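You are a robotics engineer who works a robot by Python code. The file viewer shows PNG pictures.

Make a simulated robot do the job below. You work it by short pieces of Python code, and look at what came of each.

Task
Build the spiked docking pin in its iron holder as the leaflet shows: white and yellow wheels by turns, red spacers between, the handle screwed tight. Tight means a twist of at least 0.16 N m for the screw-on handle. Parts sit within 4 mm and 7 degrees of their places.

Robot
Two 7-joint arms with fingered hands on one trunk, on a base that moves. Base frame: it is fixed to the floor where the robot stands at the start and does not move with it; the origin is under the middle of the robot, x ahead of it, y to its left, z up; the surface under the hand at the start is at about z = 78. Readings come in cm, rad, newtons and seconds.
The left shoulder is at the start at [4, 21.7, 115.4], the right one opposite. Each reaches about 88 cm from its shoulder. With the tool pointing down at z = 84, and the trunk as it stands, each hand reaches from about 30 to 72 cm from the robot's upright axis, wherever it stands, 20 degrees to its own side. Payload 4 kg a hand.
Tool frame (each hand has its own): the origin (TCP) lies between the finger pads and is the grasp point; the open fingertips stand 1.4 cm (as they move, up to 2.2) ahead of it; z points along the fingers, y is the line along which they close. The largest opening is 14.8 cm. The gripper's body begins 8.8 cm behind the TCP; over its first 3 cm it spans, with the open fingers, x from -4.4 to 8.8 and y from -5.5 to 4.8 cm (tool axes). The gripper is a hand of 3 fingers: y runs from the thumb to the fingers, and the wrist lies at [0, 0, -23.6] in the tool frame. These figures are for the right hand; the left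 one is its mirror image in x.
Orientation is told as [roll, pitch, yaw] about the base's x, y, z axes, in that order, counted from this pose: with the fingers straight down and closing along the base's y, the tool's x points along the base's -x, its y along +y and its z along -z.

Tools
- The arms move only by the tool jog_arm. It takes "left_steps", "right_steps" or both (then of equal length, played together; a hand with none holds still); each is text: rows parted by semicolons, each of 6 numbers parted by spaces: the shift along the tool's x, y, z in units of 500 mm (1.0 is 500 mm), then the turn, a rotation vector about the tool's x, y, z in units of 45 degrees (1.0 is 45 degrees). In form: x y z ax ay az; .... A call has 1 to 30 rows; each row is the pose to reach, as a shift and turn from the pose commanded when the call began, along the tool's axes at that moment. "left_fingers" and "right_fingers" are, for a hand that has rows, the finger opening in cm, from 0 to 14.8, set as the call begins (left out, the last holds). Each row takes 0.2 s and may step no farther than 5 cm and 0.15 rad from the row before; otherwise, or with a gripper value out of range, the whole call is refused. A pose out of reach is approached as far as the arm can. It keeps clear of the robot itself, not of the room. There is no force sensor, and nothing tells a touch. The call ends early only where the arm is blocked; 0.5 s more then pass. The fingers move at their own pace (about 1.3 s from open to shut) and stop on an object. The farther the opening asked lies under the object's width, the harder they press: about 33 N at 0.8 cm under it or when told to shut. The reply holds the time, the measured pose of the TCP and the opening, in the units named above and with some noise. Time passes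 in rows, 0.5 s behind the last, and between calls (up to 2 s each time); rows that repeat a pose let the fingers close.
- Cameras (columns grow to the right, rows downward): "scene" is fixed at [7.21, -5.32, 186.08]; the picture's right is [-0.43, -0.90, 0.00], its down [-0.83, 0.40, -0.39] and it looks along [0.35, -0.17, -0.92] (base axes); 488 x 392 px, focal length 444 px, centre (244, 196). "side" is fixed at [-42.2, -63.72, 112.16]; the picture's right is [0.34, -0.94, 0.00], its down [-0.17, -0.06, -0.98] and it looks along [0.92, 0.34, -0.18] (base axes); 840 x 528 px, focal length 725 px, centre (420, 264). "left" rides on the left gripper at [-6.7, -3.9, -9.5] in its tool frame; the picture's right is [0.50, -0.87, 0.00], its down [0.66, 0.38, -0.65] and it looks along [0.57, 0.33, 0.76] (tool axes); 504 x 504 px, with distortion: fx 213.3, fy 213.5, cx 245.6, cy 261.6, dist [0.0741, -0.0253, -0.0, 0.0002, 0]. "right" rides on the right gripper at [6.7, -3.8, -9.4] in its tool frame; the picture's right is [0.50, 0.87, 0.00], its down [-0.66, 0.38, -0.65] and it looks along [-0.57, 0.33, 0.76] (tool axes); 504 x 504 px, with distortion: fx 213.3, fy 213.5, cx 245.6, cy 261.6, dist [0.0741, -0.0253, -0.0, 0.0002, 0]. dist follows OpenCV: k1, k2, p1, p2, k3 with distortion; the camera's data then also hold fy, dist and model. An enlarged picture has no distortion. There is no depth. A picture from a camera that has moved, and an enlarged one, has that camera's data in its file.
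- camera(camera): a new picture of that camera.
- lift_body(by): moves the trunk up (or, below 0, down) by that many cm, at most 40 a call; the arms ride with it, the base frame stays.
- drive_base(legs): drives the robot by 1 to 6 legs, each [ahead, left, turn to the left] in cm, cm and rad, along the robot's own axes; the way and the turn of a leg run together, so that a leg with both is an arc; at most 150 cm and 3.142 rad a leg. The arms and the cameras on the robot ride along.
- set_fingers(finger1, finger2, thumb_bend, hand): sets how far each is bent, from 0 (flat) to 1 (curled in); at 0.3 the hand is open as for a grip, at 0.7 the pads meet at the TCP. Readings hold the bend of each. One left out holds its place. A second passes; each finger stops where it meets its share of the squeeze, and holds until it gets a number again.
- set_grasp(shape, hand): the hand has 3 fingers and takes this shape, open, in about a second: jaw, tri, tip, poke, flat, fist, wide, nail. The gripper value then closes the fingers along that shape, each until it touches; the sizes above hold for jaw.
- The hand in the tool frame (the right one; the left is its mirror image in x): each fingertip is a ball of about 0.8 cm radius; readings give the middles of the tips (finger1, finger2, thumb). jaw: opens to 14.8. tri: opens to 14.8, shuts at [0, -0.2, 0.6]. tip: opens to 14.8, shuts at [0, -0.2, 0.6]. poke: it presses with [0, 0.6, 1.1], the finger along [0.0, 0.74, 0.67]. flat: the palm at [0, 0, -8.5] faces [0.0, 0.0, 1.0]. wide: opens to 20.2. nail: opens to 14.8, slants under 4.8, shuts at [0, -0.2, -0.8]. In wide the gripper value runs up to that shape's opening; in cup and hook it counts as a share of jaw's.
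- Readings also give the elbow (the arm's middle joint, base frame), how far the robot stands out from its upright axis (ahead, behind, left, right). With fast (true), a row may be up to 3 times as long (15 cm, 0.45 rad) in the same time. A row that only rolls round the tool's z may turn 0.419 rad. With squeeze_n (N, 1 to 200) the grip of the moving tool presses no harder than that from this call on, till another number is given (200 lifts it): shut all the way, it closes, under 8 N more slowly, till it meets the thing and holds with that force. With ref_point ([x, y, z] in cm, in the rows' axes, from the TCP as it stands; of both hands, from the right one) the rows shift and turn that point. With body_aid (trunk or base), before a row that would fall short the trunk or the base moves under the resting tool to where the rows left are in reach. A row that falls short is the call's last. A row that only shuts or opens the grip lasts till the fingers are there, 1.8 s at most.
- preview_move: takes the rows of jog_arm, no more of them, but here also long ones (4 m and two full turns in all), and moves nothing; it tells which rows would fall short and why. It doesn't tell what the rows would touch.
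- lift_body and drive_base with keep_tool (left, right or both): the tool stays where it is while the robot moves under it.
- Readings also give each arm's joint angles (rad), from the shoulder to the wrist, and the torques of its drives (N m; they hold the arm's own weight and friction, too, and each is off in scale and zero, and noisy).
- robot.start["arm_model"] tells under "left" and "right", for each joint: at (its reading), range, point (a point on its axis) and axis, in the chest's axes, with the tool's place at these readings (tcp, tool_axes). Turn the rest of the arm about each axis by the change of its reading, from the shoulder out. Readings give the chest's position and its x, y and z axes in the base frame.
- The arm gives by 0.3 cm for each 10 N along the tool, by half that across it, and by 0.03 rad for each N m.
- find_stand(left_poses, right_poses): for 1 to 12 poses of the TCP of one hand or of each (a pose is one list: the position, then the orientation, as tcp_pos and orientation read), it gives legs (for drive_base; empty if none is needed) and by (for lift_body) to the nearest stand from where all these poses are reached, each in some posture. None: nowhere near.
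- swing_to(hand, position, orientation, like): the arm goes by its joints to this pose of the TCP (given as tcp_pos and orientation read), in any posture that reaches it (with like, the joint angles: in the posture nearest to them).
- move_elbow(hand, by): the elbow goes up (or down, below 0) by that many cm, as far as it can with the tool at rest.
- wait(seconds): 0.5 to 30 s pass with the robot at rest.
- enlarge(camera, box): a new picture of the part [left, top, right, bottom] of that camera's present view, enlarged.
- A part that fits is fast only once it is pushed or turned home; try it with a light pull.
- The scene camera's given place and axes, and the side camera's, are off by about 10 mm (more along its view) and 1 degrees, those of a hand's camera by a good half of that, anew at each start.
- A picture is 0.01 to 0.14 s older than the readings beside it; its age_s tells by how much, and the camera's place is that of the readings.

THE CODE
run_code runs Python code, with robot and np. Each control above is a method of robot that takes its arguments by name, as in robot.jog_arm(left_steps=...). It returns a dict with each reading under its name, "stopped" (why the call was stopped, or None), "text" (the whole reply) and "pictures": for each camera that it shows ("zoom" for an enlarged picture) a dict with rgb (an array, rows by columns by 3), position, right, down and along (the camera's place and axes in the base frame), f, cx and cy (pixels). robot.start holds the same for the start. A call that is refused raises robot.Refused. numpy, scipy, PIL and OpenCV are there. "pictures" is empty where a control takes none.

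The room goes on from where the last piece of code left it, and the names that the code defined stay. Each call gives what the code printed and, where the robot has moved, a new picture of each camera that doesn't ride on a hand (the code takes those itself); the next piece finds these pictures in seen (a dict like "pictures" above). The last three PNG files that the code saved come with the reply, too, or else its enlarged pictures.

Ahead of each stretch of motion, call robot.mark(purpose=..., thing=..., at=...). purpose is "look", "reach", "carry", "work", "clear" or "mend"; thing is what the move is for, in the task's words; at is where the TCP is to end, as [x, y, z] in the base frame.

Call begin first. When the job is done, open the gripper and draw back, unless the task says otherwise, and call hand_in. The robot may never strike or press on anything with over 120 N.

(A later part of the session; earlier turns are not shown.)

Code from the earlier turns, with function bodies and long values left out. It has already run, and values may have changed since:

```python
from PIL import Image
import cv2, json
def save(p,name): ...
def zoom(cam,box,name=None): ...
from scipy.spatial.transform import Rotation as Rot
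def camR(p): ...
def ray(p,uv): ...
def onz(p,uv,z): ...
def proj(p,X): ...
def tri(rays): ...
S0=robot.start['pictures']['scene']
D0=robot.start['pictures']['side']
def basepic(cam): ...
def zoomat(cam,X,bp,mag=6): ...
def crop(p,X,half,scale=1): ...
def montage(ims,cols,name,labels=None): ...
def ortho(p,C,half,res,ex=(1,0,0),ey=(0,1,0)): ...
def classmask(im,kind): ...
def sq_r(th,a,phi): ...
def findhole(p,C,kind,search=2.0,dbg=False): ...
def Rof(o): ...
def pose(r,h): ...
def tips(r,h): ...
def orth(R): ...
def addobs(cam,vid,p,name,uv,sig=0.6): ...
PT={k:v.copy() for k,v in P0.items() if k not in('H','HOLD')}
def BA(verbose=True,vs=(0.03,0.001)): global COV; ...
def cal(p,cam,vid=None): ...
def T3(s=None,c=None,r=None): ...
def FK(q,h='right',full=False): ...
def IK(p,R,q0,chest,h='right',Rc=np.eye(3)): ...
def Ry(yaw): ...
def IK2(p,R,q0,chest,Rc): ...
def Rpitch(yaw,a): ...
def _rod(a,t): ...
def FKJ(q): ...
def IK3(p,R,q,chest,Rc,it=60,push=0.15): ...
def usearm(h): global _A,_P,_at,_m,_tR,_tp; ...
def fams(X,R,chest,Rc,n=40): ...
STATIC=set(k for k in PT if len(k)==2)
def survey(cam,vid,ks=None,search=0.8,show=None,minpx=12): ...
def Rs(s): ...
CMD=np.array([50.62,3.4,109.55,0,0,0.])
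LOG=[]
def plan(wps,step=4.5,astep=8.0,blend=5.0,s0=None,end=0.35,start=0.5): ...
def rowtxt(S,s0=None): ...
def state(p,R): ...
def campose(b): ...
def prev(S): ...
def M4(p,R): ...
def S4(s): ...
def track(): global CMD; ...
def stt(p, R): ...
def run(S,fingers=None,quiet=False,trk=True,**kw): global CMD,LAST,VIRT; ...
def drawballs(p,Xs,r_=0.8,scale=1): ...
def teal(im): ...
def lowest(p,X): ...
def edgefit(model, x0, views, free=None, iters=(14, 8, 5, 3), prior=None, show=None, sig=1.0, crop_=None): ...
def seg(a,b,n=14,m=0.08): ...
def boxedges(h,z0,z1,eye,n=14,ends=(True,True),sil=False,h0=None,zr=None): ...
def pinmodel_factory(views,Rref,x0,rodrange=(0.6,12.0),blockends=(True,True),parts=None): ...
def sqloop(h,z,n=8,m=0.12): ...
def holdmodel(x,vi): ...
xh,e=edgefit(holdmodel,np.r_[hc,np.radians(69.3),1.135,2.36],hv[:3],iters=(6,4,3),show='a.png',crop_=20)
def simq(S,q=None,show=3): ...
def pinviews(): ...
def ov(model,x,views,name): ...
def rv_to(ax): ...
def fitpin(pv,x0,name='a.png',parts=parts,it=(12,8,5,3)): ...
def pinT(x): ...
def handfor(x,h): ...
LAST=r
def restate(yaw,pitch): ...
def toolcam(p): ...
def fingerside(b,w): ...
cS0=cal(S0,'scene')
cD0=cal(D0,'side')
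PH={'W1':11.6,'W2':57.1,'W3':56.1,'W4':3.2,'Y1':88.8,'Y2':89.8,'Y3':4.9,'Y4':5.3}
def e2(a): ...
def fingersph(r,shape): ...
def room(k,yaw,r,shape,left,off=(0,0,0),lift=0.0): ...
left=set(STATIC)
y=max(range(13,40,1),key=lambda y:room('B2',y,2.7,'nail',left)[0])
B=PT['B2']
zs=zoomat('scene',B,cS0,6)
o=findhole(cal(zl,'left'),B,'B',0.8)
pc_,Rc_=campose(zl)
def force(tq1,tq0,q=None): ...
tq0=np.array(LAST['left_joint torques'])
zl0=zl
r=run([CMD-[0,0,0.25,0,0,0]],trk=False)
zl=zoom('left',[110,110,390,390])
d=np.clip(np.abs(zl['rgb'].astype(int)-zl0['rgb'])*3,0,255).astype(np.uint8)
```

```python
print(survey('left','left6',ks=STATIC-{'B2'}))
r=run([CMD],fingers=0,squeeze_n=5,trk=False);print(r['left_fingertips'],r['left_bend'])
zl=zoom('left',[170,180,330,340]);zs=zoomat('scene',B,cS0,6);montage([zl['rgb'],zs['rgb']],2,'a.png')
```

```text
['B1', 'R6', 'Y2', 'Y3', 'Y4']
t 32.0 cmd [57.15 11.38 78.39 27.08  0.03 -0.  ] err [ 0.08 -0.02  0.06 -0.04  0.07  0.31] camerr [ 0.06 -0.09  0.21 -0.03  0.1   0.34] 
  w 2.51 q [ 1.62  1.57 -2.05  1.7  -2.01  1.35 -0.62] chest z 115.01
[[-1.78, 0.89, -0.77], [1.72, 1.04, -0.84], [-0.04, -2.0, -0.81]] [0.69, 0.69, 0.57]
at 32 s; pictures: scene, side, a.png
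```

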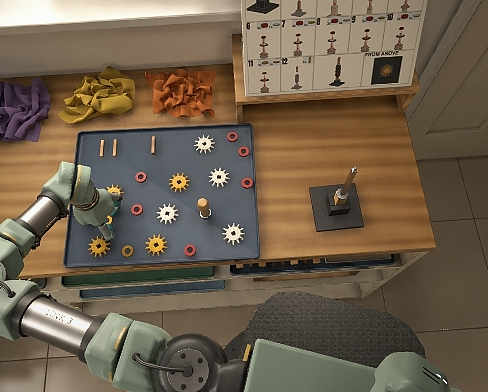

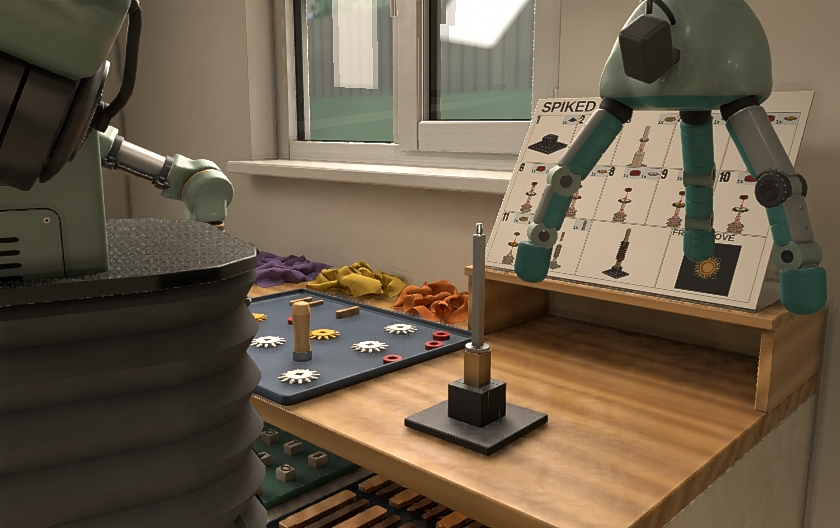

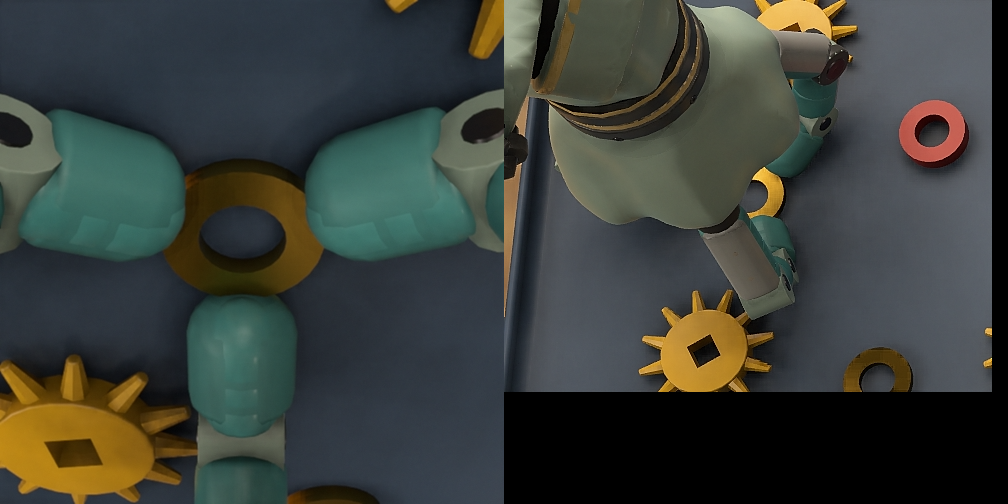

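```python
T0=np.array([33.88,-42.12])
robot.mark(purpose='carry',thing='first brass washer onto the pin',at=[*T0,96])
r=run([CMD+[0,0,d,0,0,0] for d in(0.6,1.4,2.2,3.0)]);print(r['left_fingertips'],r['left_bend'])
zl=zoom('left',[170,180,330,340]);zs=zoomat('scene',B,cS0,6);montage([zl['rgb'],zs['rgb']],2,'a.png')
```

```text
t 33.3 cmd [57.15 11.38 81.39 27.08  0.03 -0.  ] err [-0.1   0.01 -0.23 -0.04  0.07  0.31] camerr [ 0.05  0.04 -0.18  0.02  0.18  0.26] 
  w 2.25 q [ 1.65  1.61 -1.98  1.74 -2.06  1.48 -0.67] chest z 115.01
[[-1.61, 0.88, -0.95], [1.65, 0.85, -0.84], [-0.04, -2.0, -0.81]] [0.7, 0.7, 0.57]
at 33 s; pictures: scene, side, a.png
```

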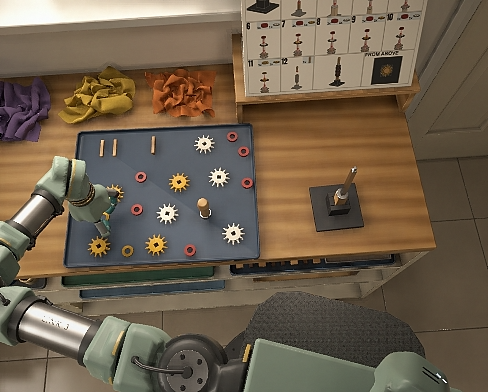

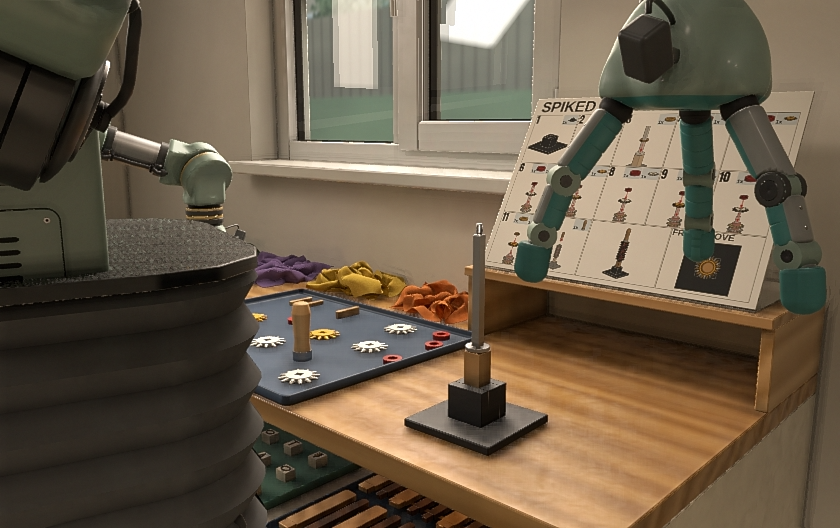

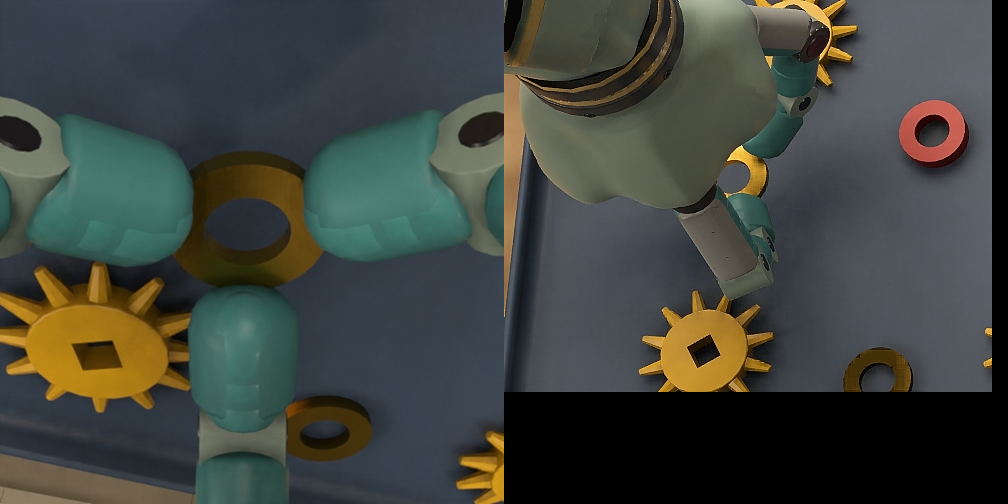

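```python
zl0=zl
r=run(plan([[55.5,7,88,22],[52,-1,92,14]],blend=4,step=4));print(r['left_fingertips'],r['left_bend'])
zl=zoom('left',[170,180,330,340]);d=np.clip(np.abs(zl['rgb'].astype(int)-zl0['rgb'])*3,0,255).astype(np.uint8)
zs=zoomat('side',CMD[:3]+[0,0,1],cD0,6)
montage([zl['rgb'],d,zs['rgb'][:504,170:674]],3,'a.png')
```

```text
t 35.2 cmd [52. -1. 92. 14.  0.  0.] err [-0.04  0.13 -0.05  0.31 -0.04  0.27] camerr [-0.01  0.11  0.01  0.2  -0.    0.3 ] 
  w 2.24 q [ 1.87  1.45 -1.88  2.05 -2.15  1.87 -0.62] chest z 115.17
[[-1.61, 0.88, -0.95], [1.65, 0.85, -0.84], [-0.04, -2.0, -0.81]] [0.7, 0.7, 0.57]
at 35 s; pictures: scene, side, a.png
```

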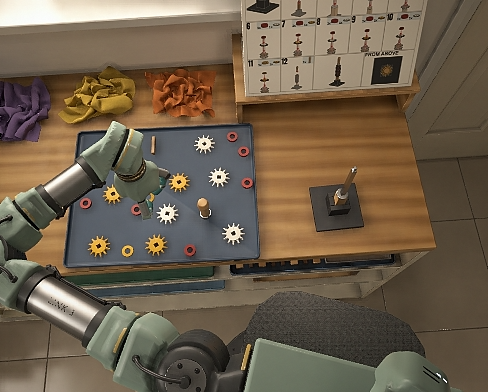

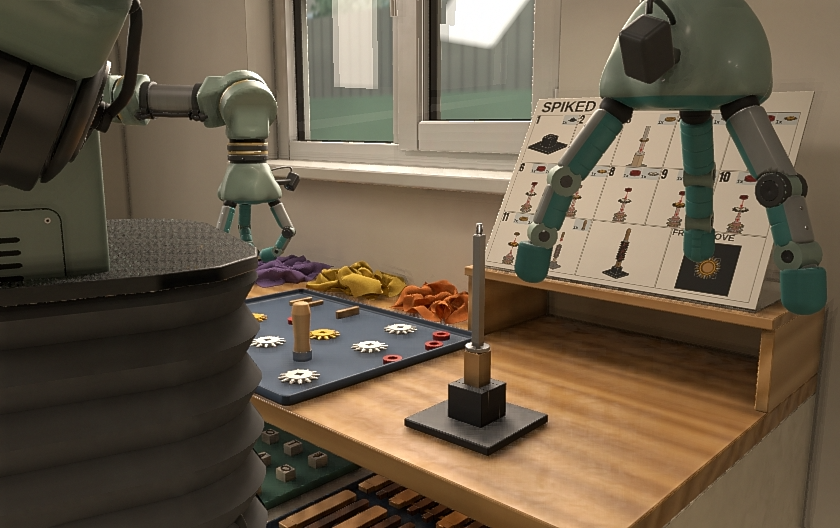

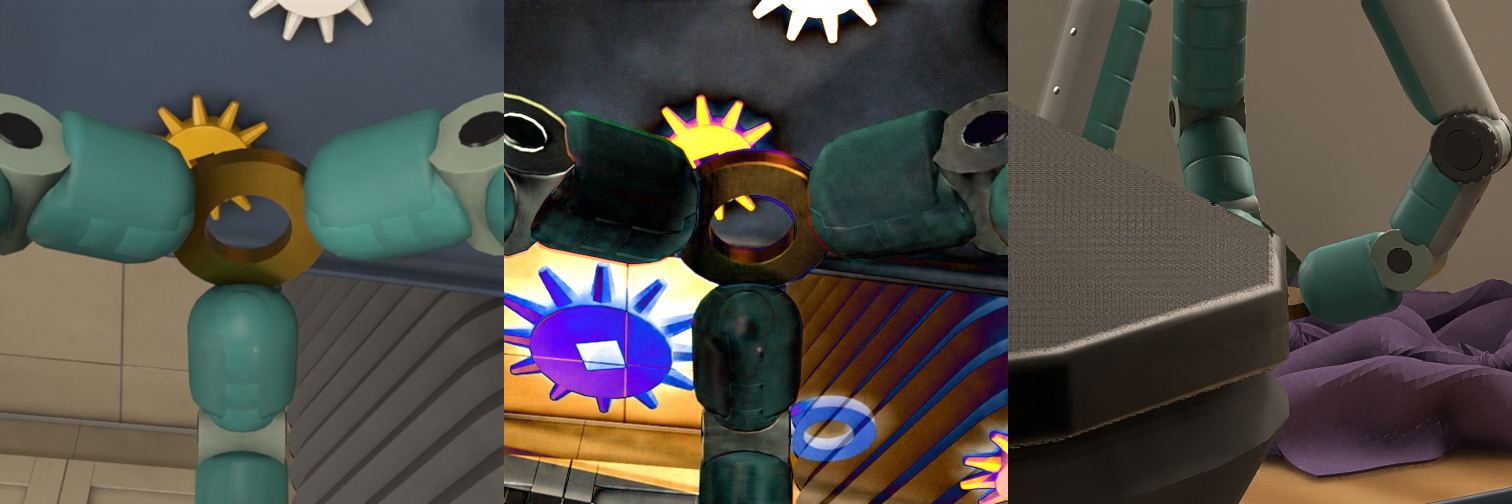

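```python
cS0=cal(S0,'scene');cD0=cal(D0,'side')
Xt=np.array([33.87,-42.1,101.0])
zt_s=zoomat('side',Xt-[0,0,2],cD0,6);zt_c=zoomat('scene',Xt-[0,0,5],cS0,6);zt_s2=zoomat('side',[33.9,-42.1,86],cD0,6)
def circ(r_,z,n=24,a0=0,a1=360):
    a=np.radians(np.linspace(a0,a1,n,endpoint=False));return np.c_[r_*np.cos(a),r_*np.sin(a),np.full(n,z)],np.c_[-np.sin(a),np.cos(a),0*a]
montage([cv2.resize(crop(cal(zt_s,'side'),Xt,100)[0],None,fx=3,fy=3,interpolation=cv2.INTER_CUBIC),cv2.resize(crop(cal(zt_c,'scene'),Xt,60)[0],None,fx=5,fy=5,interpolation=cv2.INTER_CUBIC)],2,'b.png')
S=plan([[39,-30,105,-8],[*T0,104.5,-14],[*T0,103,-14]],blend=[6,1.5],step=4.3)
r=run(S);print(r['left_fingertips'],r['left_bend'])
zl=zoom('left',[170,150,330,310]);zs=zoomat('side',CMD[:3],cD0,6)
montage([zl['rgb'],zs['rgb'][:504,100:740]],2,'a.png')
```

```text
t 39.2 cmd [ 33.88 -42.12 103.   -14.     0.     0.  ] err [ 0.18  0.13 -0.2  -0.06  0.01  0.08] camerr [ 0.21  0.14 -0.26  0.05  0.17  0.13] 
  w 2.24 q [ 1.87  0.26 -1.66  1.56 -1.89  1.9  -0.43] chest z 115.21
[[-1.71, 0.77, -0.8], [1.61, 0.79, -0.91], [-0.01, -2.01, -0.85]] [0.7, 0.71, 0.57]
at 39 s; pictures: scene, side, b.png, a.png
```

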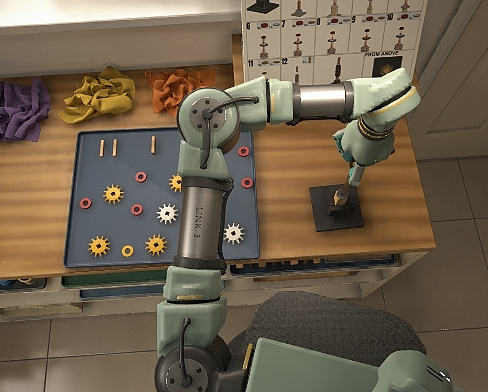

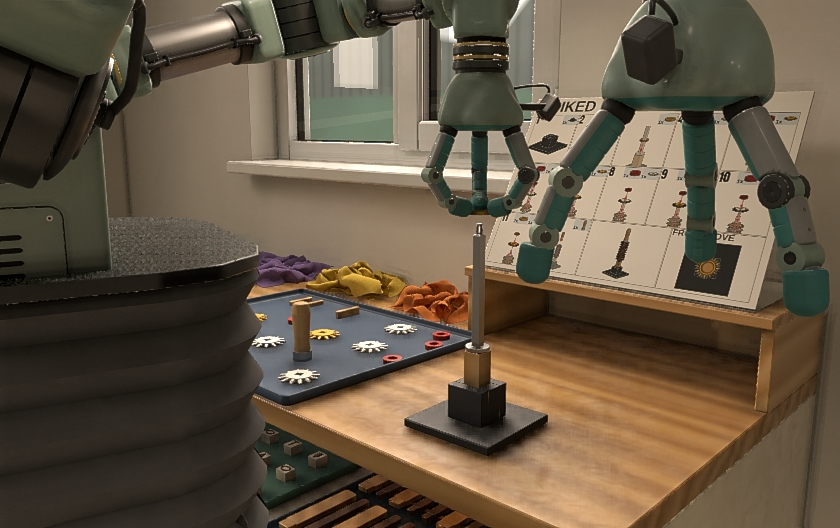

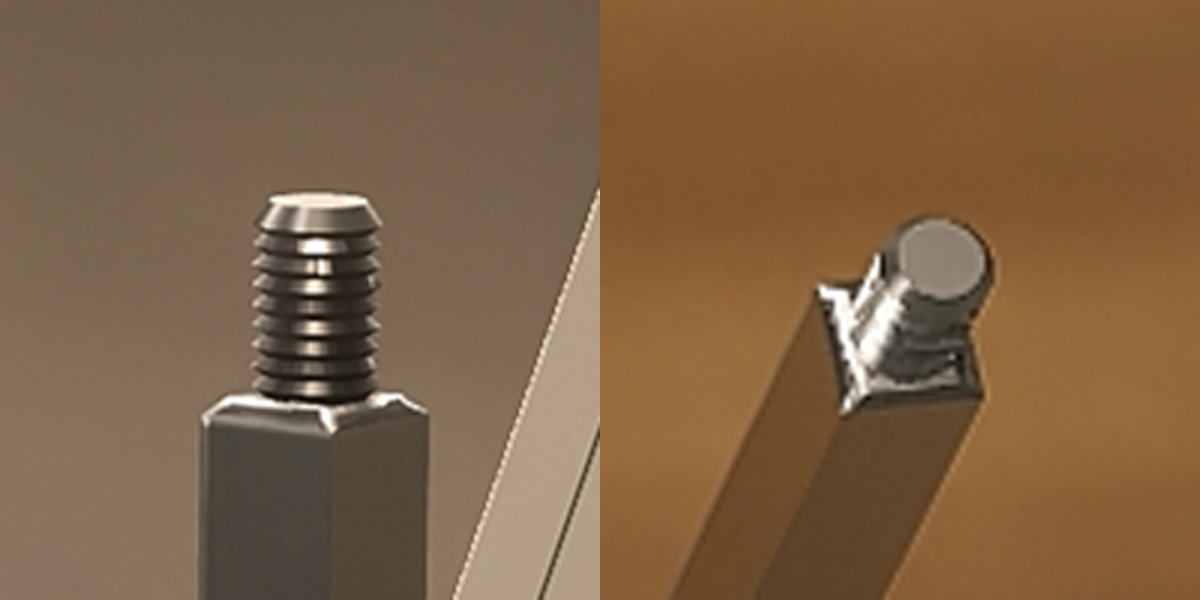

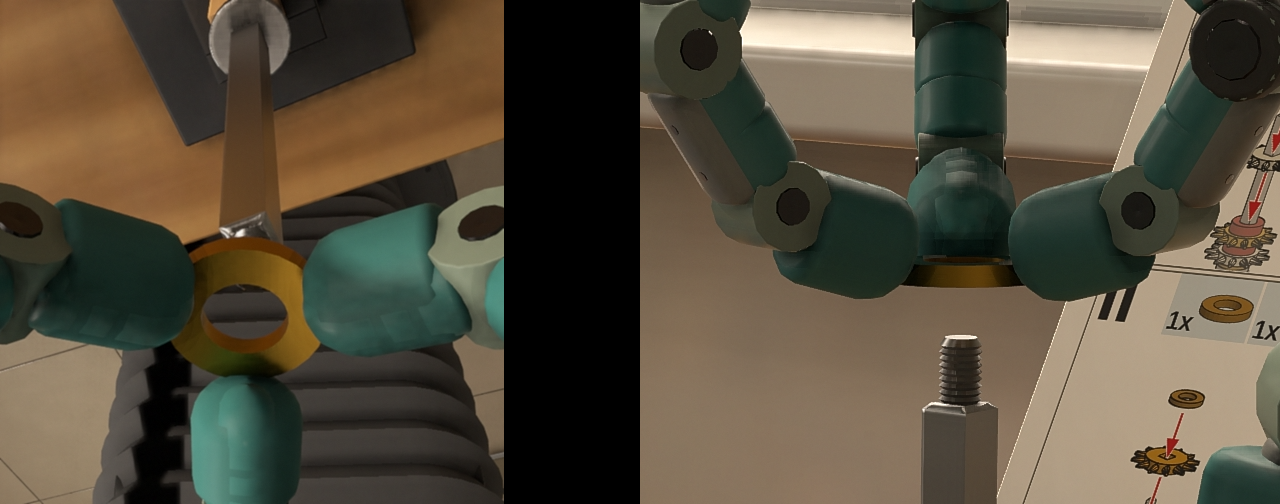

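```python
def cat(A): return np.vstack([a[0] for a in A]),np.vstack([a[1] for a in A])
def rodpts(eye,zr,stud=True,n=16,mid=True):
    h=0.497;N=[(1,0),(0,1),(-1,0),(0,-1)];vis=[eye[0]*a+eye[1]*b>h for a,b in N];Cn=[(h,h),(-h,h),(-h,-h),(h,-h)];A=[]
    for i in range(4):
        if vis[i]!=vis[(i+1)%4] or (mid and vis[i]): A.append(seg([*Cn[i],zr[0]],[*Cn[i],zr[1]],n,0))
    if stud: A.append(circ(RS,LS,20))
    return cat(A)
RS=0.29;LS=1.25
def Rz_(a): return Rot.from_euler('z',a).as_matrix()
def Rtilt(x): return Rot.from_rotvec([x[0],x[1],0]).as_matrix()@Rz_(x[2])
vv=[cal(zt_s,'side'),cal(zt_c,'scene'),cal(zt_s2,'side')]
x0=np.r_[33.87,-42.1,100.35,0,0,xh[3]]
def rodonly(x,vi):
    R=Rtilt(x[3:]);P,T=rodpts(Rtilt(x0[3:]).T@(vv[vi]['position']-x0[:3]),[(-0.3,-6),(-0.3,-12),(-10,-12.4)][vi],stud=vi<2);return P@R.T+x[:3],T@R.T
xr,e=edgefit(rodonly,x0,vv,iters=(8,5,3,2),show='b.png',crop_=15);print(xr[:3],np.degrees(xr[3:]),e)
ROD=xr.copy()
def partpts(kind,eye,cam):
    h={'B':0.4,'R':0.8}.get(kind,0.8);az=np.degrees(np.arctan2(eye[1],eye[0]))
    if kind in'BR':
        if cam=='left': return cat([circ(0.74,0,40),circ(1.4,0,10,az-25,az+30),circ(1.4,-h,10,az-25,az+30),circ(1.4,0,8,az+105,az+140),circ(1.4,0,8,az-135,az-100)])
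        return cat([circ(1.4,0,14,az-35,az+40),circ(1.4,-h,18,az-40,az+45),circ(0.74,0,16)])
    if cam=='left': return cat([sqloop(0.525,0,10,0.1),circ(RW,0,40)])
    return cat([sqloop(0.525,0,6,0.15),circ(RW,0,16,az-40,az+45),circ(RW,-h,16,az-40,az+45)])
RW=1.75
def align(kind,xpart0,onstud,show='a.png',it=(10,6,4,2.5),rodz=None):
    b=basepic('left');cb=cal(b,'left')
    zl=cal(zoomat('left',xpart0[:3]-[0,0,1.2],cb,3.6),'left');zs=cal(zoomat('side',xpart0[:3]-[0,0,1.5],cD0,6),'side');vs=[zl,zs]
    x0=np.r_[xpart0,ROD,0,0,0]
    ep=[Rtilt(x0[3:6]).T@(v['position']-x0[:3]) for v in vs];er=[Rtilt(x0[9:12]).T@(v['position']-x0[6:9]) for v in vs]
    pp=[partpts(kind,ep[i],c) for i,c in enumerate(('left','side'))]
    zb=min(xpart0[2]-ROD[2]-1.3,-0.3);zlo=rodz or -11
    rp=[rodpts(er[0],(min(xpart0[2]-ROD[2]-(4.2 if kind in'WY' else 3),-0.5),zlo),stud=onstud,mid=False) ,rodpts(er[1],(zb,max(zlo,zb-4)),stud=True)]
    def model(x,vi):
        R1_=Rtilt(x[3:6]);R2_=Rtilt(x[9:12]);P=np.vstack([pp[vi][0]@R1_.T+x[:3],rp[vi][0]@R2_.T+x[6:9]]);T=np.vstack([pp[vi][1]@R1_.T,rp[vi][1]@R2_.T])
        return (P+x[12:15] if vi==0 else P),T
    def prior(x): return np.r_[x[12:15]/0.15,(x[6:9]-ROD[:3])/[0.15,0.15,0.05],(x[9:11]-ROD[3:5])/0.01,(x[11]-ROD[5])/0.03,x[3:5]/0.05,(x[5]-x0[5])/(0.1 if kind in'WY' else 1e-3)]
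    x,e=edgefit(model,x0,vs,iters=it,prior=prior,show=show,crop_=30)
    ax=Rtilt(x[9:12])[:,2];c=x[:3]-Rtilt(x[3:6])[:,2]*{'B':0.2}.get(kind,0.4);on=x[6:9]+ax*(c[2]-x[8])/ax[2]
    dy=(np.degrees(x[5]-x[11])+45)%90-45
    print('part-rod xy',(c-on)[:2].round(3),'top above shoulder %.2f'%(x[2]-x[8]),'tilt',np.degrees(x[3:5]).round(1),'dyaw %.1f'%dy,'| rod',x[6:9],np.degrees(x[9:12]).round(2),'cam',x[12:15].round(2),'e %.2f'%e)
    return dict(x=x,off=(c-on)[:2],h=x[2]-x[8],dyaw=dy,tilt=np.degrees(x[3:5]))
pc_,Rc_=campose(basepic('left'))
A=align('B',np.r_[pc_+[0,0,0.3],0,0,0],False,it=(16,10,6,4,2.5))
```

```text
[ 33.803 -42.228 100.375] [-0.025  0.054 68.946] 0.21613365945707258
part-rod xy [0.148 0.06 ] top above shoulder 2.63 tilt [-1.2  3.7] dyaw 20.8 | rod [ 33.855 -42.211 100.364] [ 0.01 -0.08 69.15] cam [ 0.07  0.11 -0.06] e 0.28
at 39 s; pictures: b.png, a.png
```

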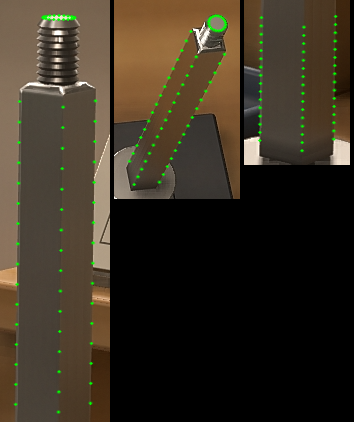

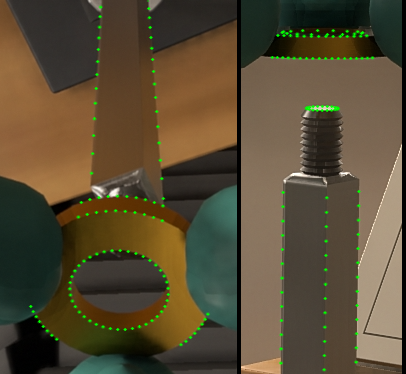

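```python
def shift(dx,dy,dz,dyaw=0,n=3,**kw):
    s=CMD+[dx,dy,0,dyaw,0,0];w={1:[1],2:[.6,1],3:[0.35,0.75,1]}[n]
    return run([s+[0,0,dz*t,0,0,0] for t in w],**kw)
d=np.r_[-A['off'],0.75-A['h']];r=shift(*d)
x0=A['x'][:6].copy();x0[:3]+=d
A=align('B',x0,True)
```

```text
t 40.2 cmd [ 33.79 -42.2  101.08 -13.95   0.    -0.04] err [-0.01  0.06 -0.18 -0.09  0.02  0.03] camerr [ 0.07  0.05  0.03 -0.06  0.14  0.2 ] 
  w 2.25 q [ 1.84  0.26 -1.66  1.58 -1.91  1.87 -0.39] chest z 115.21
part-rod xy [-0.123 -0.09 ] top above shoulder 0.79 tilt [-1.  2.] dyaw 20.9 | rod [ 33.847 -42.214 100.374] [-0.03  0.02 69.06] cam [0.13 0.06 0.18] e 0.23
at 40 s; pictures: scene, side, a.png
```

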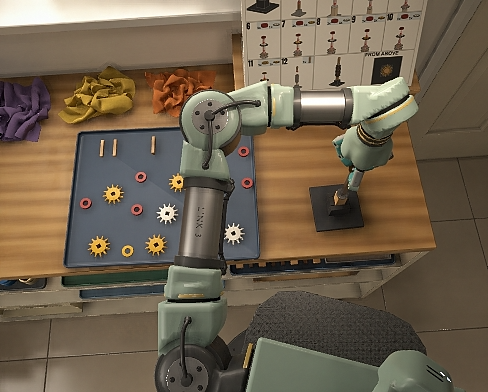

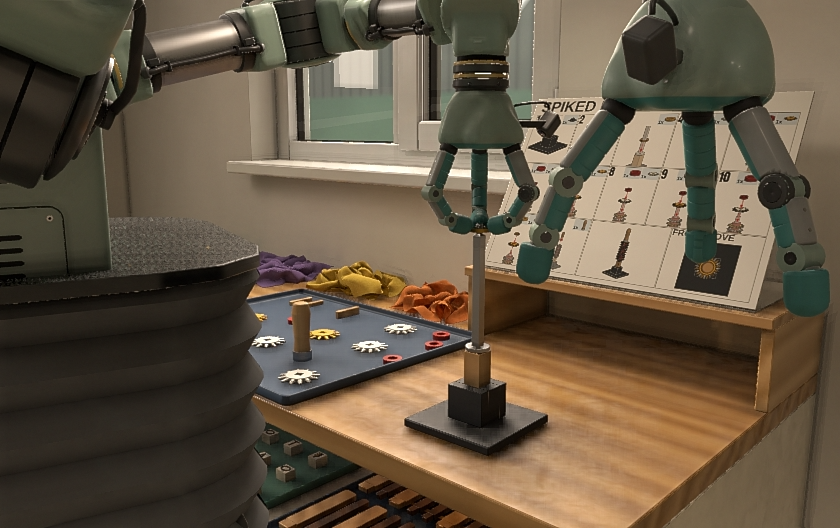

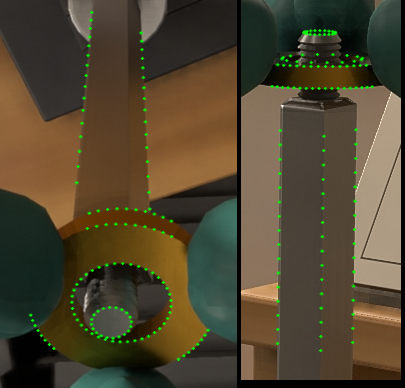

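```python
d=np.r_[-0.8*A['off'],0];s=CMD+[d[0],d[1],0,0,0,0]
r=run([s-[0,0,z,0,0,0] for z in(0.1,0.45,0.95,1.7)]);print(r['left_fingertips'])
x0=A['x'][:6].copy();x0[:3]+=d-[0,0,1.7]
A=align('B',x0,True)
```

```text
t 41.3 cmd [ 33.89 -42.13  99.36 -13.94   0.    -0.05] err [ 0.09 -0.03 -0.18 -0.1   0.02  0.02] camerr [ 0.03 -0.02 -0.12  0.03  0.26  0.14] 
  w 2.27 q [ 1.81  0.26 -1.67  1.59 -1.93  1.85 -0.37] chest z 115.21
[[-1.64, 0.8, -0.82], [1.61, 0.79, -0.91], [-0.04, -2.07, -0.78]]
part-rod xy [-0.025 -0.065] top above shoulder -0.89 tilt [-0.2  1.2] dyaw 21.0 | rod [ 33.855 -42.241 100.374] [-0.02  0.1  68.99] cam [ 0.04  0.09 -0.03] e 0.24
at 41 s; pictures: scene, side, a.png
```

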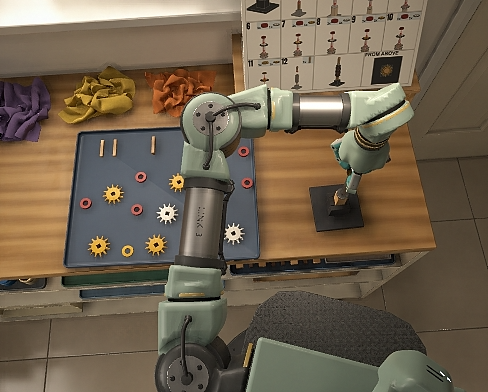

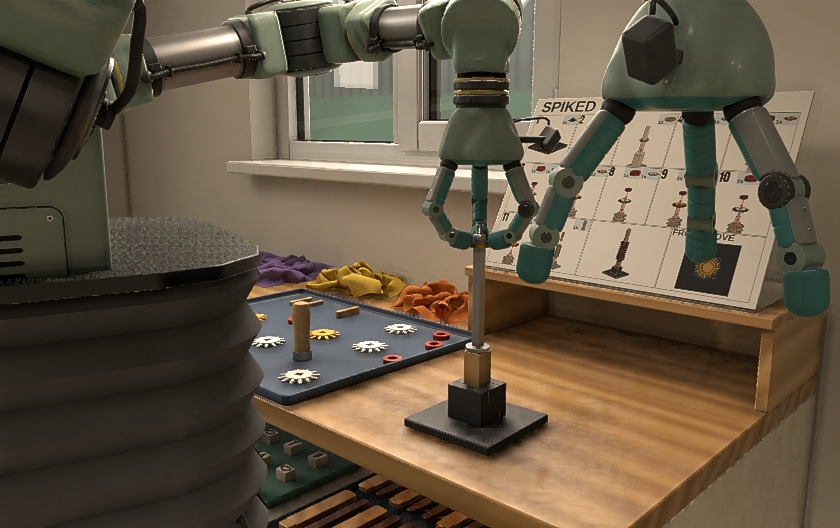

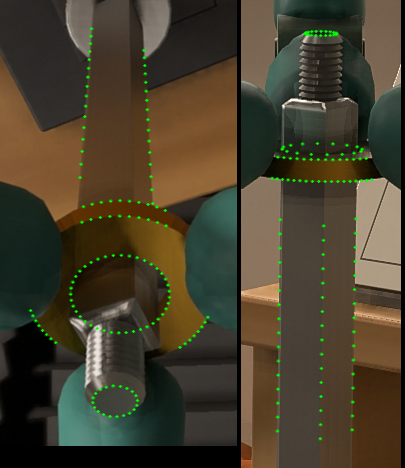

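```python
s=CMD+[0.02,0.04,0,0,0,0]
r=run([np.r_[s[:2],z,s[3:]] for z in(98.2,96.4,94.9,94.3)])
robot.mark(purpose='clear',thing='first brass washer',at=[*T0,104])
r=run([CMD],fingers=6.9,trk=False);print(r['left_fingertips'],r['left_bend'])
zs=zoomat('side',[33.85,-42.2,92],cD0,4.5);TP=tips(r,'left')
Image.fromarray(drawballs(cal(zs,'side'),TP)).save('a.png')
```

```text
t 42.6 cmd [ 33.93 -42.1   94.3  -13.92   0.01  -0.07] err [-0.08  0.15  0.01 -0.13  0.03 -0.01] camerr [ 0.08  0.08 -0.07 -0.    0.16  0.18] 
  w 2.26 q [ 1.72  0.26 -1.7   1.62 -1.98  1.78 -0.31] chest z 115.21
t 44.1 cmd [ 33.93 -42.09  94.3  -13.92   0.01  -0.07] err [-0.07  0.12  0.04 -0.13  0.02  0.  ] camerr [ 0.09  0.06 -0.04 -0.04  0.15  0.18] 
  w 6.86 q [ 1.72  0.26 -1.7   1.62 -1.98  1.77 -0.31] chest z 115.21
[[-3.68, 2.1, 0.4], [3.68, 2.12, 0.44], [-0.04, -3.99, 0.41]] [0.52, 0.52, 0.49]
at 44 s; pictures: scene, side, a.png
```

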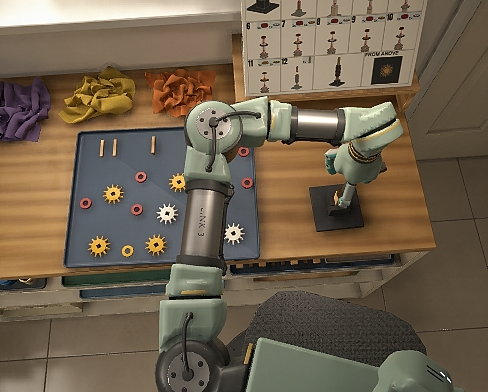

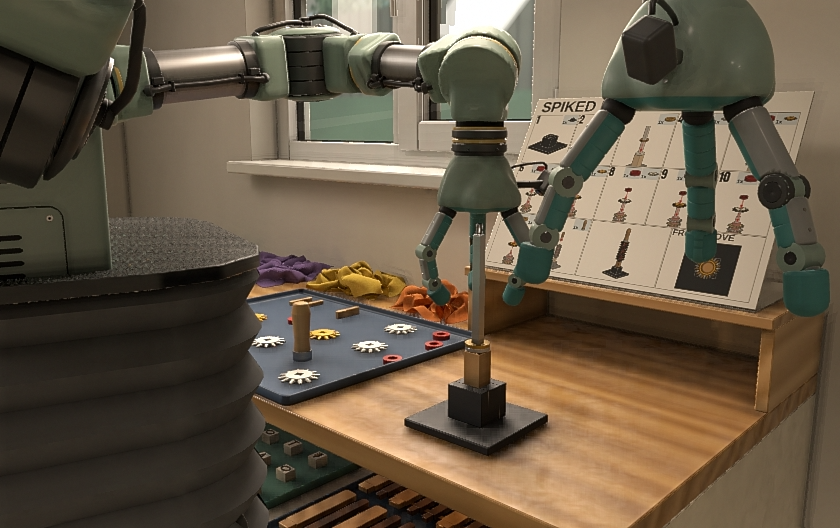

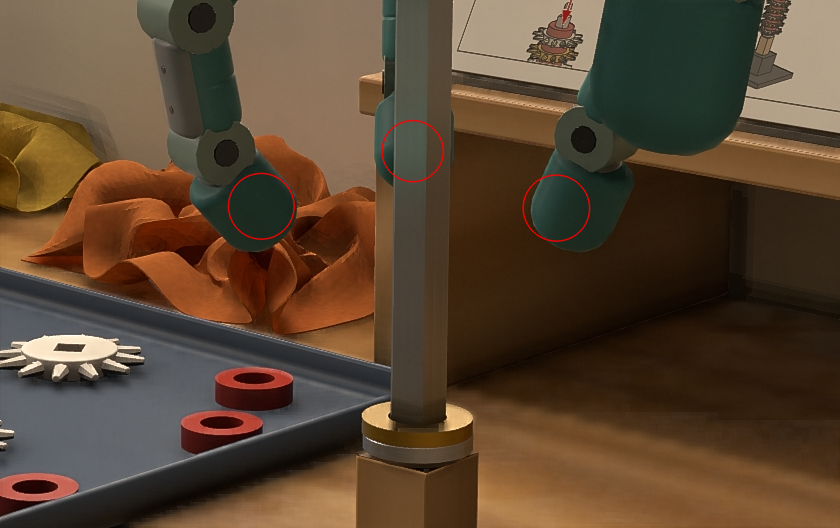

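```python
STATIC.discard('B2');left=set(STATIC)
r=robot.set_grasp(shape='jaw',hand='left');LAST=r;print(r['left_fingertips'])
for k in sorted(PH):
    out=[]
    for yq in((-6,-36) if k[0]=='W' else(-21,9)):
        for m in(-1,0,1):
            yp=yq-69+PH[k]+90*m
            if -75<yp<75: rm=room(k,yp,4.1,'jaw',left);out.append(f'q{yq} p{yp:.0f}: {rm[0]:.2f} {rm[1]}')
    print(k,*out,sep=' | ')
```

```text
[[-7.06, 3.98, 0.52], [7.0, 4.07, 0.57], [0.0, -8.07, 0.59]]
W1 | q-6 p-63: -0.04 rim | q-6 p27: 0.86 rim | q-36 p-3: 0.77 R1
W2 | q-6 p-18: 1.23 R3 | q-6 p72: 0.56 R3 | q-36 p-48: 0.56 R3 | q-36 p42: 1.93 Y1
W3 | q-6 p-19: 0.43 Y4 | q-6 p71: 1.51 Y1 | q-36 p-49: 1.51 Y1 | q-36 p41: 0.88 Y1
W4 | q-6 p-72: 1.55 rim | q-6 p18: 0.44 rim | q-36 p-12: 0.10 handle
Y1 | q-21 p-1: 0.96 W3 | q9 p-61: 2.83 handle | q9 p29: 2.62 handle
Y2 | q-21 p-0: 1.22 R4 | q9 p-60: 0.34 R6 | q9 p30: 1.18 R6
Y3 | q-21 p5: -0.88 rim | q9 p-55: 1.06 rim | q9 p35: -0.46 rim
Y4 | q-21 p5: -1.00 rim | q9 p-55: 0.70 W3 | q9 p35: -0.67 rim
at 45 s; pictures: scene, side
```

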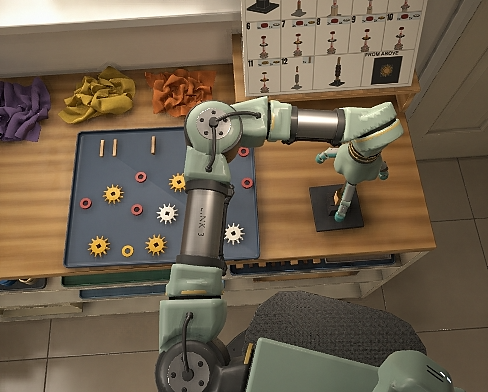

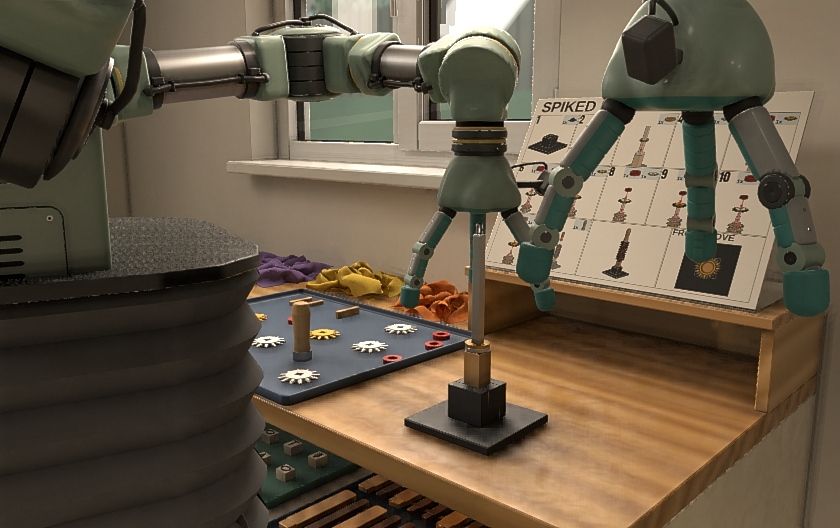

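```python
ZG=79.93;ZUP=104.4
def reach(k,yaw,opening,z=ZG,off=(0,0),via=None,thing=None):
    P=PT[k][:2]+off;robot.mark(purpose='reach',thing=thing or k,at=[float(P[0]),float(P[1]),z])
    d=P-CMD[:2];L_=np.linalg.norm(d);u=d/L_;y0=CMD[3]
    w=[[CMD[0],CMD[1],ZUP+0.6,y0],[*(CMD[:2]+u*7),ZUP+0.2,y0+(yaw-y0)*0.12]]+(via or [])+[[*P,z+9,yaw],[*P,z,yaw]]
    bl=[2.8,3.5]+[6]*len(via or [])+[5.5]
    return run(plan(w,blend=bl,step=4.4,end=0.12),fingers=opening)
def look(k=None,name='a.png',side=True):
    C=CMD[:3]-[0,0,0.8];b=cal(basepic('left'),'left');zl=zoomat('left',C,b,2.6)
    ims=[zl['rgb']]
    if side: ims.append(zoomat('side',C+[0,0,1],cD0,6)['rgb'][60:464,120:720])
    Image.fromarray(np.hstack([np.pad(i,((0,504-i.shape[0]),(0,0),(0,0))) for i in ims])).save(name)
    if k:
        pc_,Rc_=campose(zl)
        try:
            o=findhole(cal(zl,'left'),[CMD[0],CMD[1],PT[k][2]],k[0],1.2);print('hole in tool',(Rc_.T@(o['X']-pc_)).round(2),'r %.3f phi-yaw %.1f'%(o['r'],(np.degrees(o['phi'])-state(pc_,Rc_)[3])%90))
        except Exception as e: print('no hole',e)
    return zl
r=reach('W2',-17.9,6.4,thing='first white wheel');print(r['left_fingertips'])
look('W2');print(survey('left','left7'))
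```

```text
t 48.5 cmd [ 54.79 -19.28  79.93 -17.9    0.     0.  ] err [-0.09  0.08  0.06  0.2   0.06 -0.09] camerr [ 0.02 -0.02 -0.02  0.11  0.05 -0.14] 
  w 6.48 q [ 1.52  0.9  -1.88  1.64 -2.05  1.46 -0.84] chest z 115.2
[[-3.38, 1.93, 0.54], [3.43, 2.06, 0.61], [-0.01, -4.01, 0.6]]
hole in tool [-0.02  0.05  0.65] r 0.518 phi-yaw 75.4
['B1', 'W2', 'W3', 'W4', 'Y4']
at 49 s; pictures: scene, side, a.png
```

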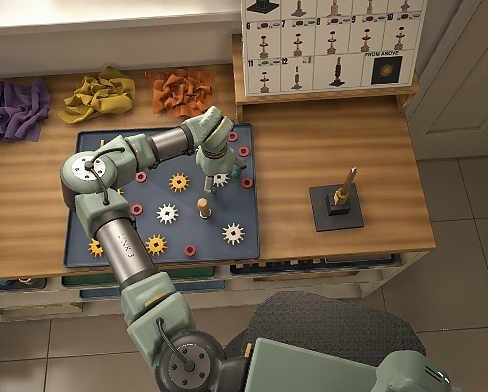

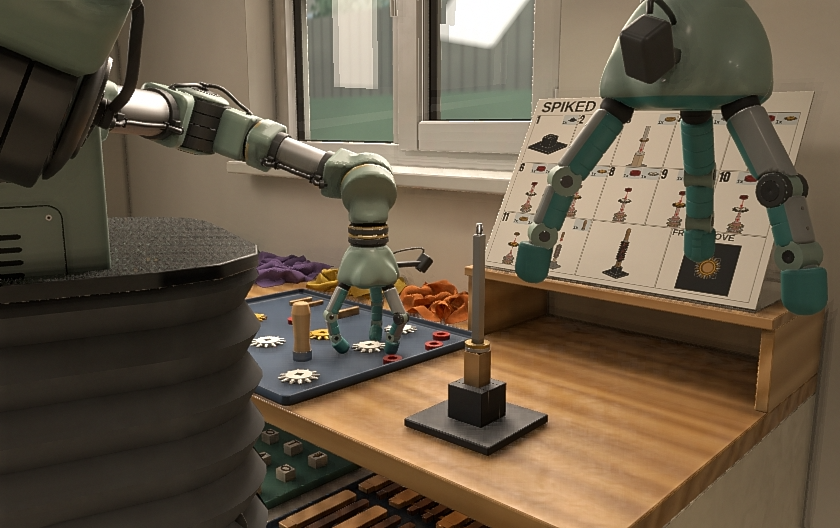

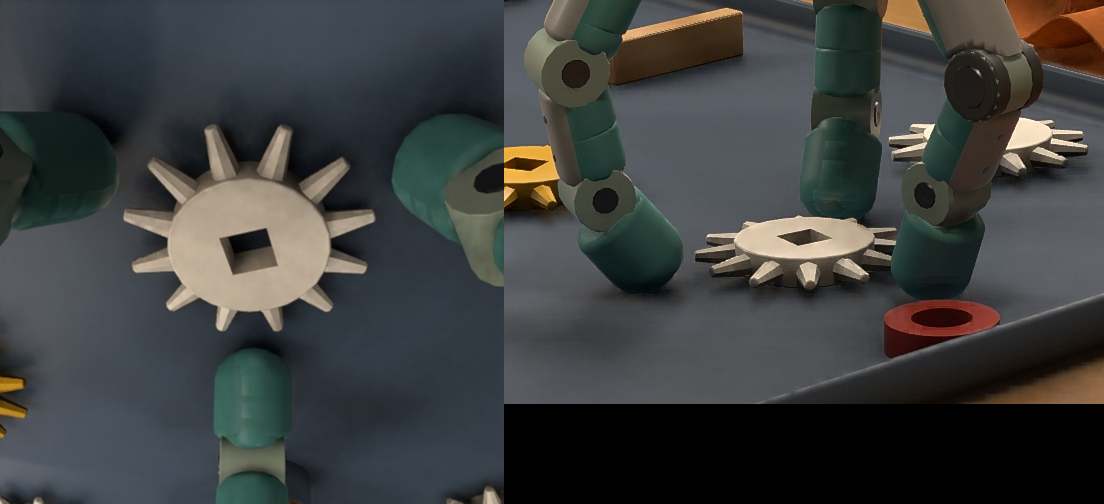

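```python
r=run([CMD],fingers=0,squeeze_n=8,trk=False);print(r['left_fingertips'])
z1=look('W2','b.png')
robot.mark(purpose='carry',thing='first white wheel onto the pin',at=[33.9,-42.1,95])
r=run([CMD+[0,0,d,0,0,0] for d in(0.6,1.6,3.0)]);print(r['left_fingertips'])
z2=look(None,'a.png')
```

```text
t 50.3 cmd [ 54.79 -19.27  79.93 -17.91   0.01  -0.01] err [-0.07 -0.04  0.16 -0.1  -0.1  -0.08] camerr [ 0.17 -0.04  0.24  0.04 -0.02 -0.23] 
  w 3.02 q [ 1.52  0.9  -1.88  1.64 -2.05  1.46 -0.84] chest z 115.24
[[-2.31, 1.44, 0.73], [2.36, 1.37, 0.77], [-0.04, -2.42, 0.72]]
hole in tool [0.16 0.14 0.92] r 0.526 phi-yaw 75.3
t 52.2 cmd [ 54.79 -19.27  82.93 -17.91   0.01  -0.01] err [ 0.   -0.02 -0.18  0.01 -0.14 -0.08] camerr [ 0.09 -0.01 -0.21  0.04 -0.05 -0.2 ] 
  w 2.14 q [ 1.58  0.91 -1.87  1.67 -2.04  1.52 -0.86] chest z 115.27
[[-2.01, 1.33, 0.67], [2.1, 1.28, 0.66], [-0.01, -1.97, 0.87]]
at 52 s; pictures: scene, side, b.png, a.png
```

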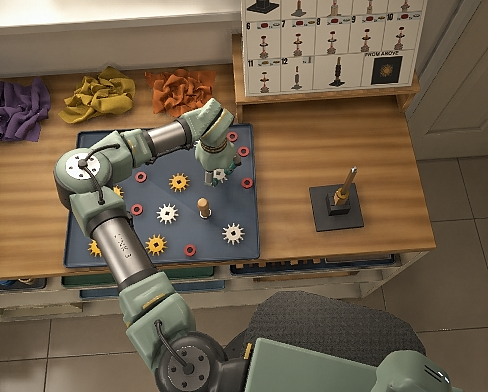

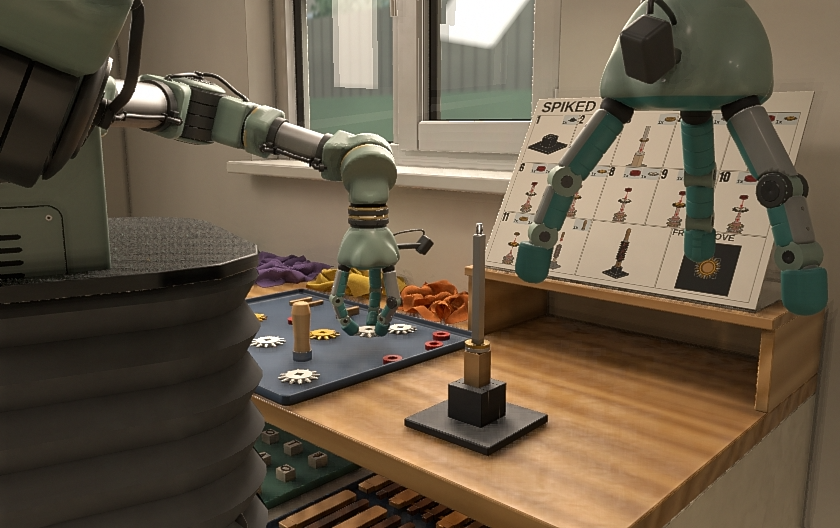

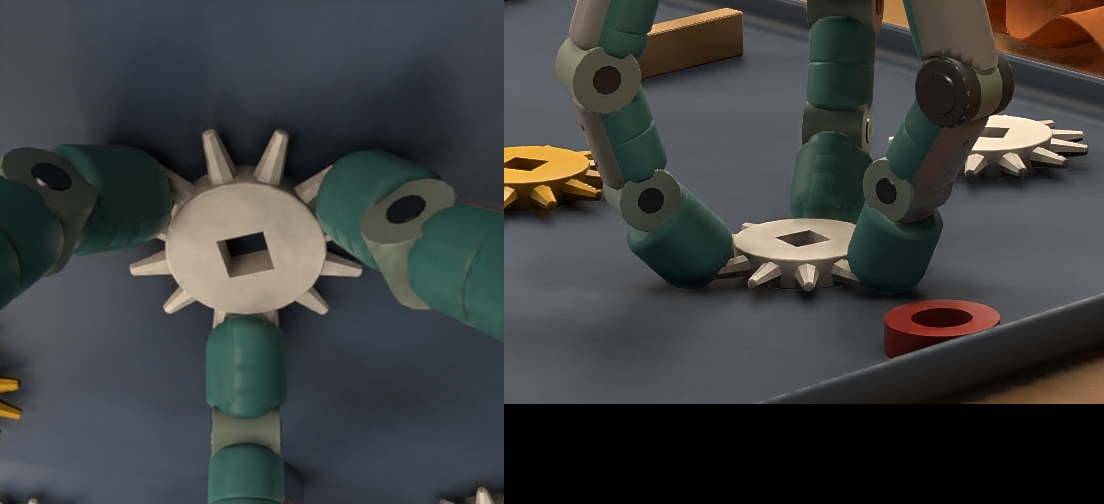

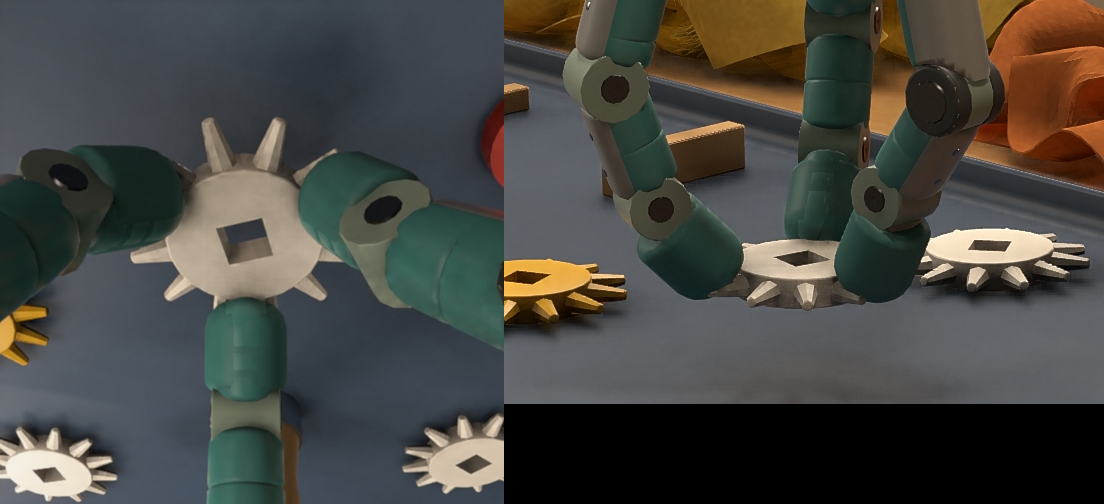

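```python
def spikepts(kind,eye):
    # side edges of the spikes as seen from the eye
    A=[];a0=0 if kind=='W' else 15
    for i in range(12):
        u=e2(a0+30*i);v=eye-(u*2.4+[0,0,-0.4]);nrm=np.cross(u,v);nrm/=np.linalg.norm(nrm)
        for sgn in(-1,1): A.append(seg(u*2.15+[0,0,-0.4]+sgn*nrm*0.24,u*2.7+[0,0,-0.4]+sgn*nrm*0.14,2,0))
    return cat(A)
def fitpart(kind,x0,cams=('left','side'),show='a.png',it=(10,6,4,2.5),spk=True):
    vs=[]
    for c in cams: vs.append(cal(zoomat(c,x0[:3],cal(basepic(c),c),3.2 if c=='left' else 6),c))
    pp=[]
    for v,c in zip(vs,cams):
        eye=Rtilt(x0[3:6]).T@(v['position']-x0[:3]);A=[partpts(kind,eye,'side' if c=='side' else 'left')]
        if kind in'WY' and spk:A.append(spikepts(kind,eye))
        pp.append(cat(A))
    def model(x,vi):
        R=Rtilt(x[3:6]);P=pp[vi][0]@R.T+x[:3];return (P+x[6:9] if cams[vi]=='left' else P),pp[vi][1]@R.T
    def prior(x): return np.r_[x[6:9]/(0.1 if len(cams)>1 else 1e-3),x[3:5]/0.1,(x[5]-x0[5])/(0.2 if kind in'WY' else 1e-3)]
    x,e=edgefit(model,np.r_[x0,0,0,0],vs,iters=it,prior=prior,show=show,crop_=30)
    pc_,Rc_=campose(basepic('left'));t=Rc_.T@(x[:3]+x[6:9]-pc_)
    print('top centre',x[:3],'in tool',t.round(2),'tilt',np.degrees(x[3:5]).round(1),'yaw-hand %.1f'%((np.degrees(x[5])-state(pc_,Rc_)[3])%90),'cam',x[6:9].round(2),'e %.2f'%e);return x,t
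pc_,Rc_=campose(basepic('left'))
o=findhole(cal(z2,'left'),pc_-[0,0,1.1],'W',1.2);print(o)
x,t=fitpart('W',np.r_[o['X'],0,0,o['phi']],it=(12,8,5,3))
zs=zoomat('side',x[:3],cD0,6);TP=tips(LAST,'left');Image.fromarray(drawballs(cal(zs,'side'),TP,scale=3)[480:1000,780:1750]).save('b.png')
```

```text
{'X': array([ 54.811, -19.056,  81.621]), 'r': np.float64(0.5264752315285008), 'phi': np.float64(1.0030120333514496), 'err': 0.0014535297870052477, 'n': 120}
top centre [ 54.877 -19.151  81.66 ] in tool [0.07 0.16 0.99] tilt [ 0.9 -0.7] yaw-hand 75.2 cam [-0.02  0.04  0.07] e 0.38
at 52 s; pictures: a.png, b.png
```

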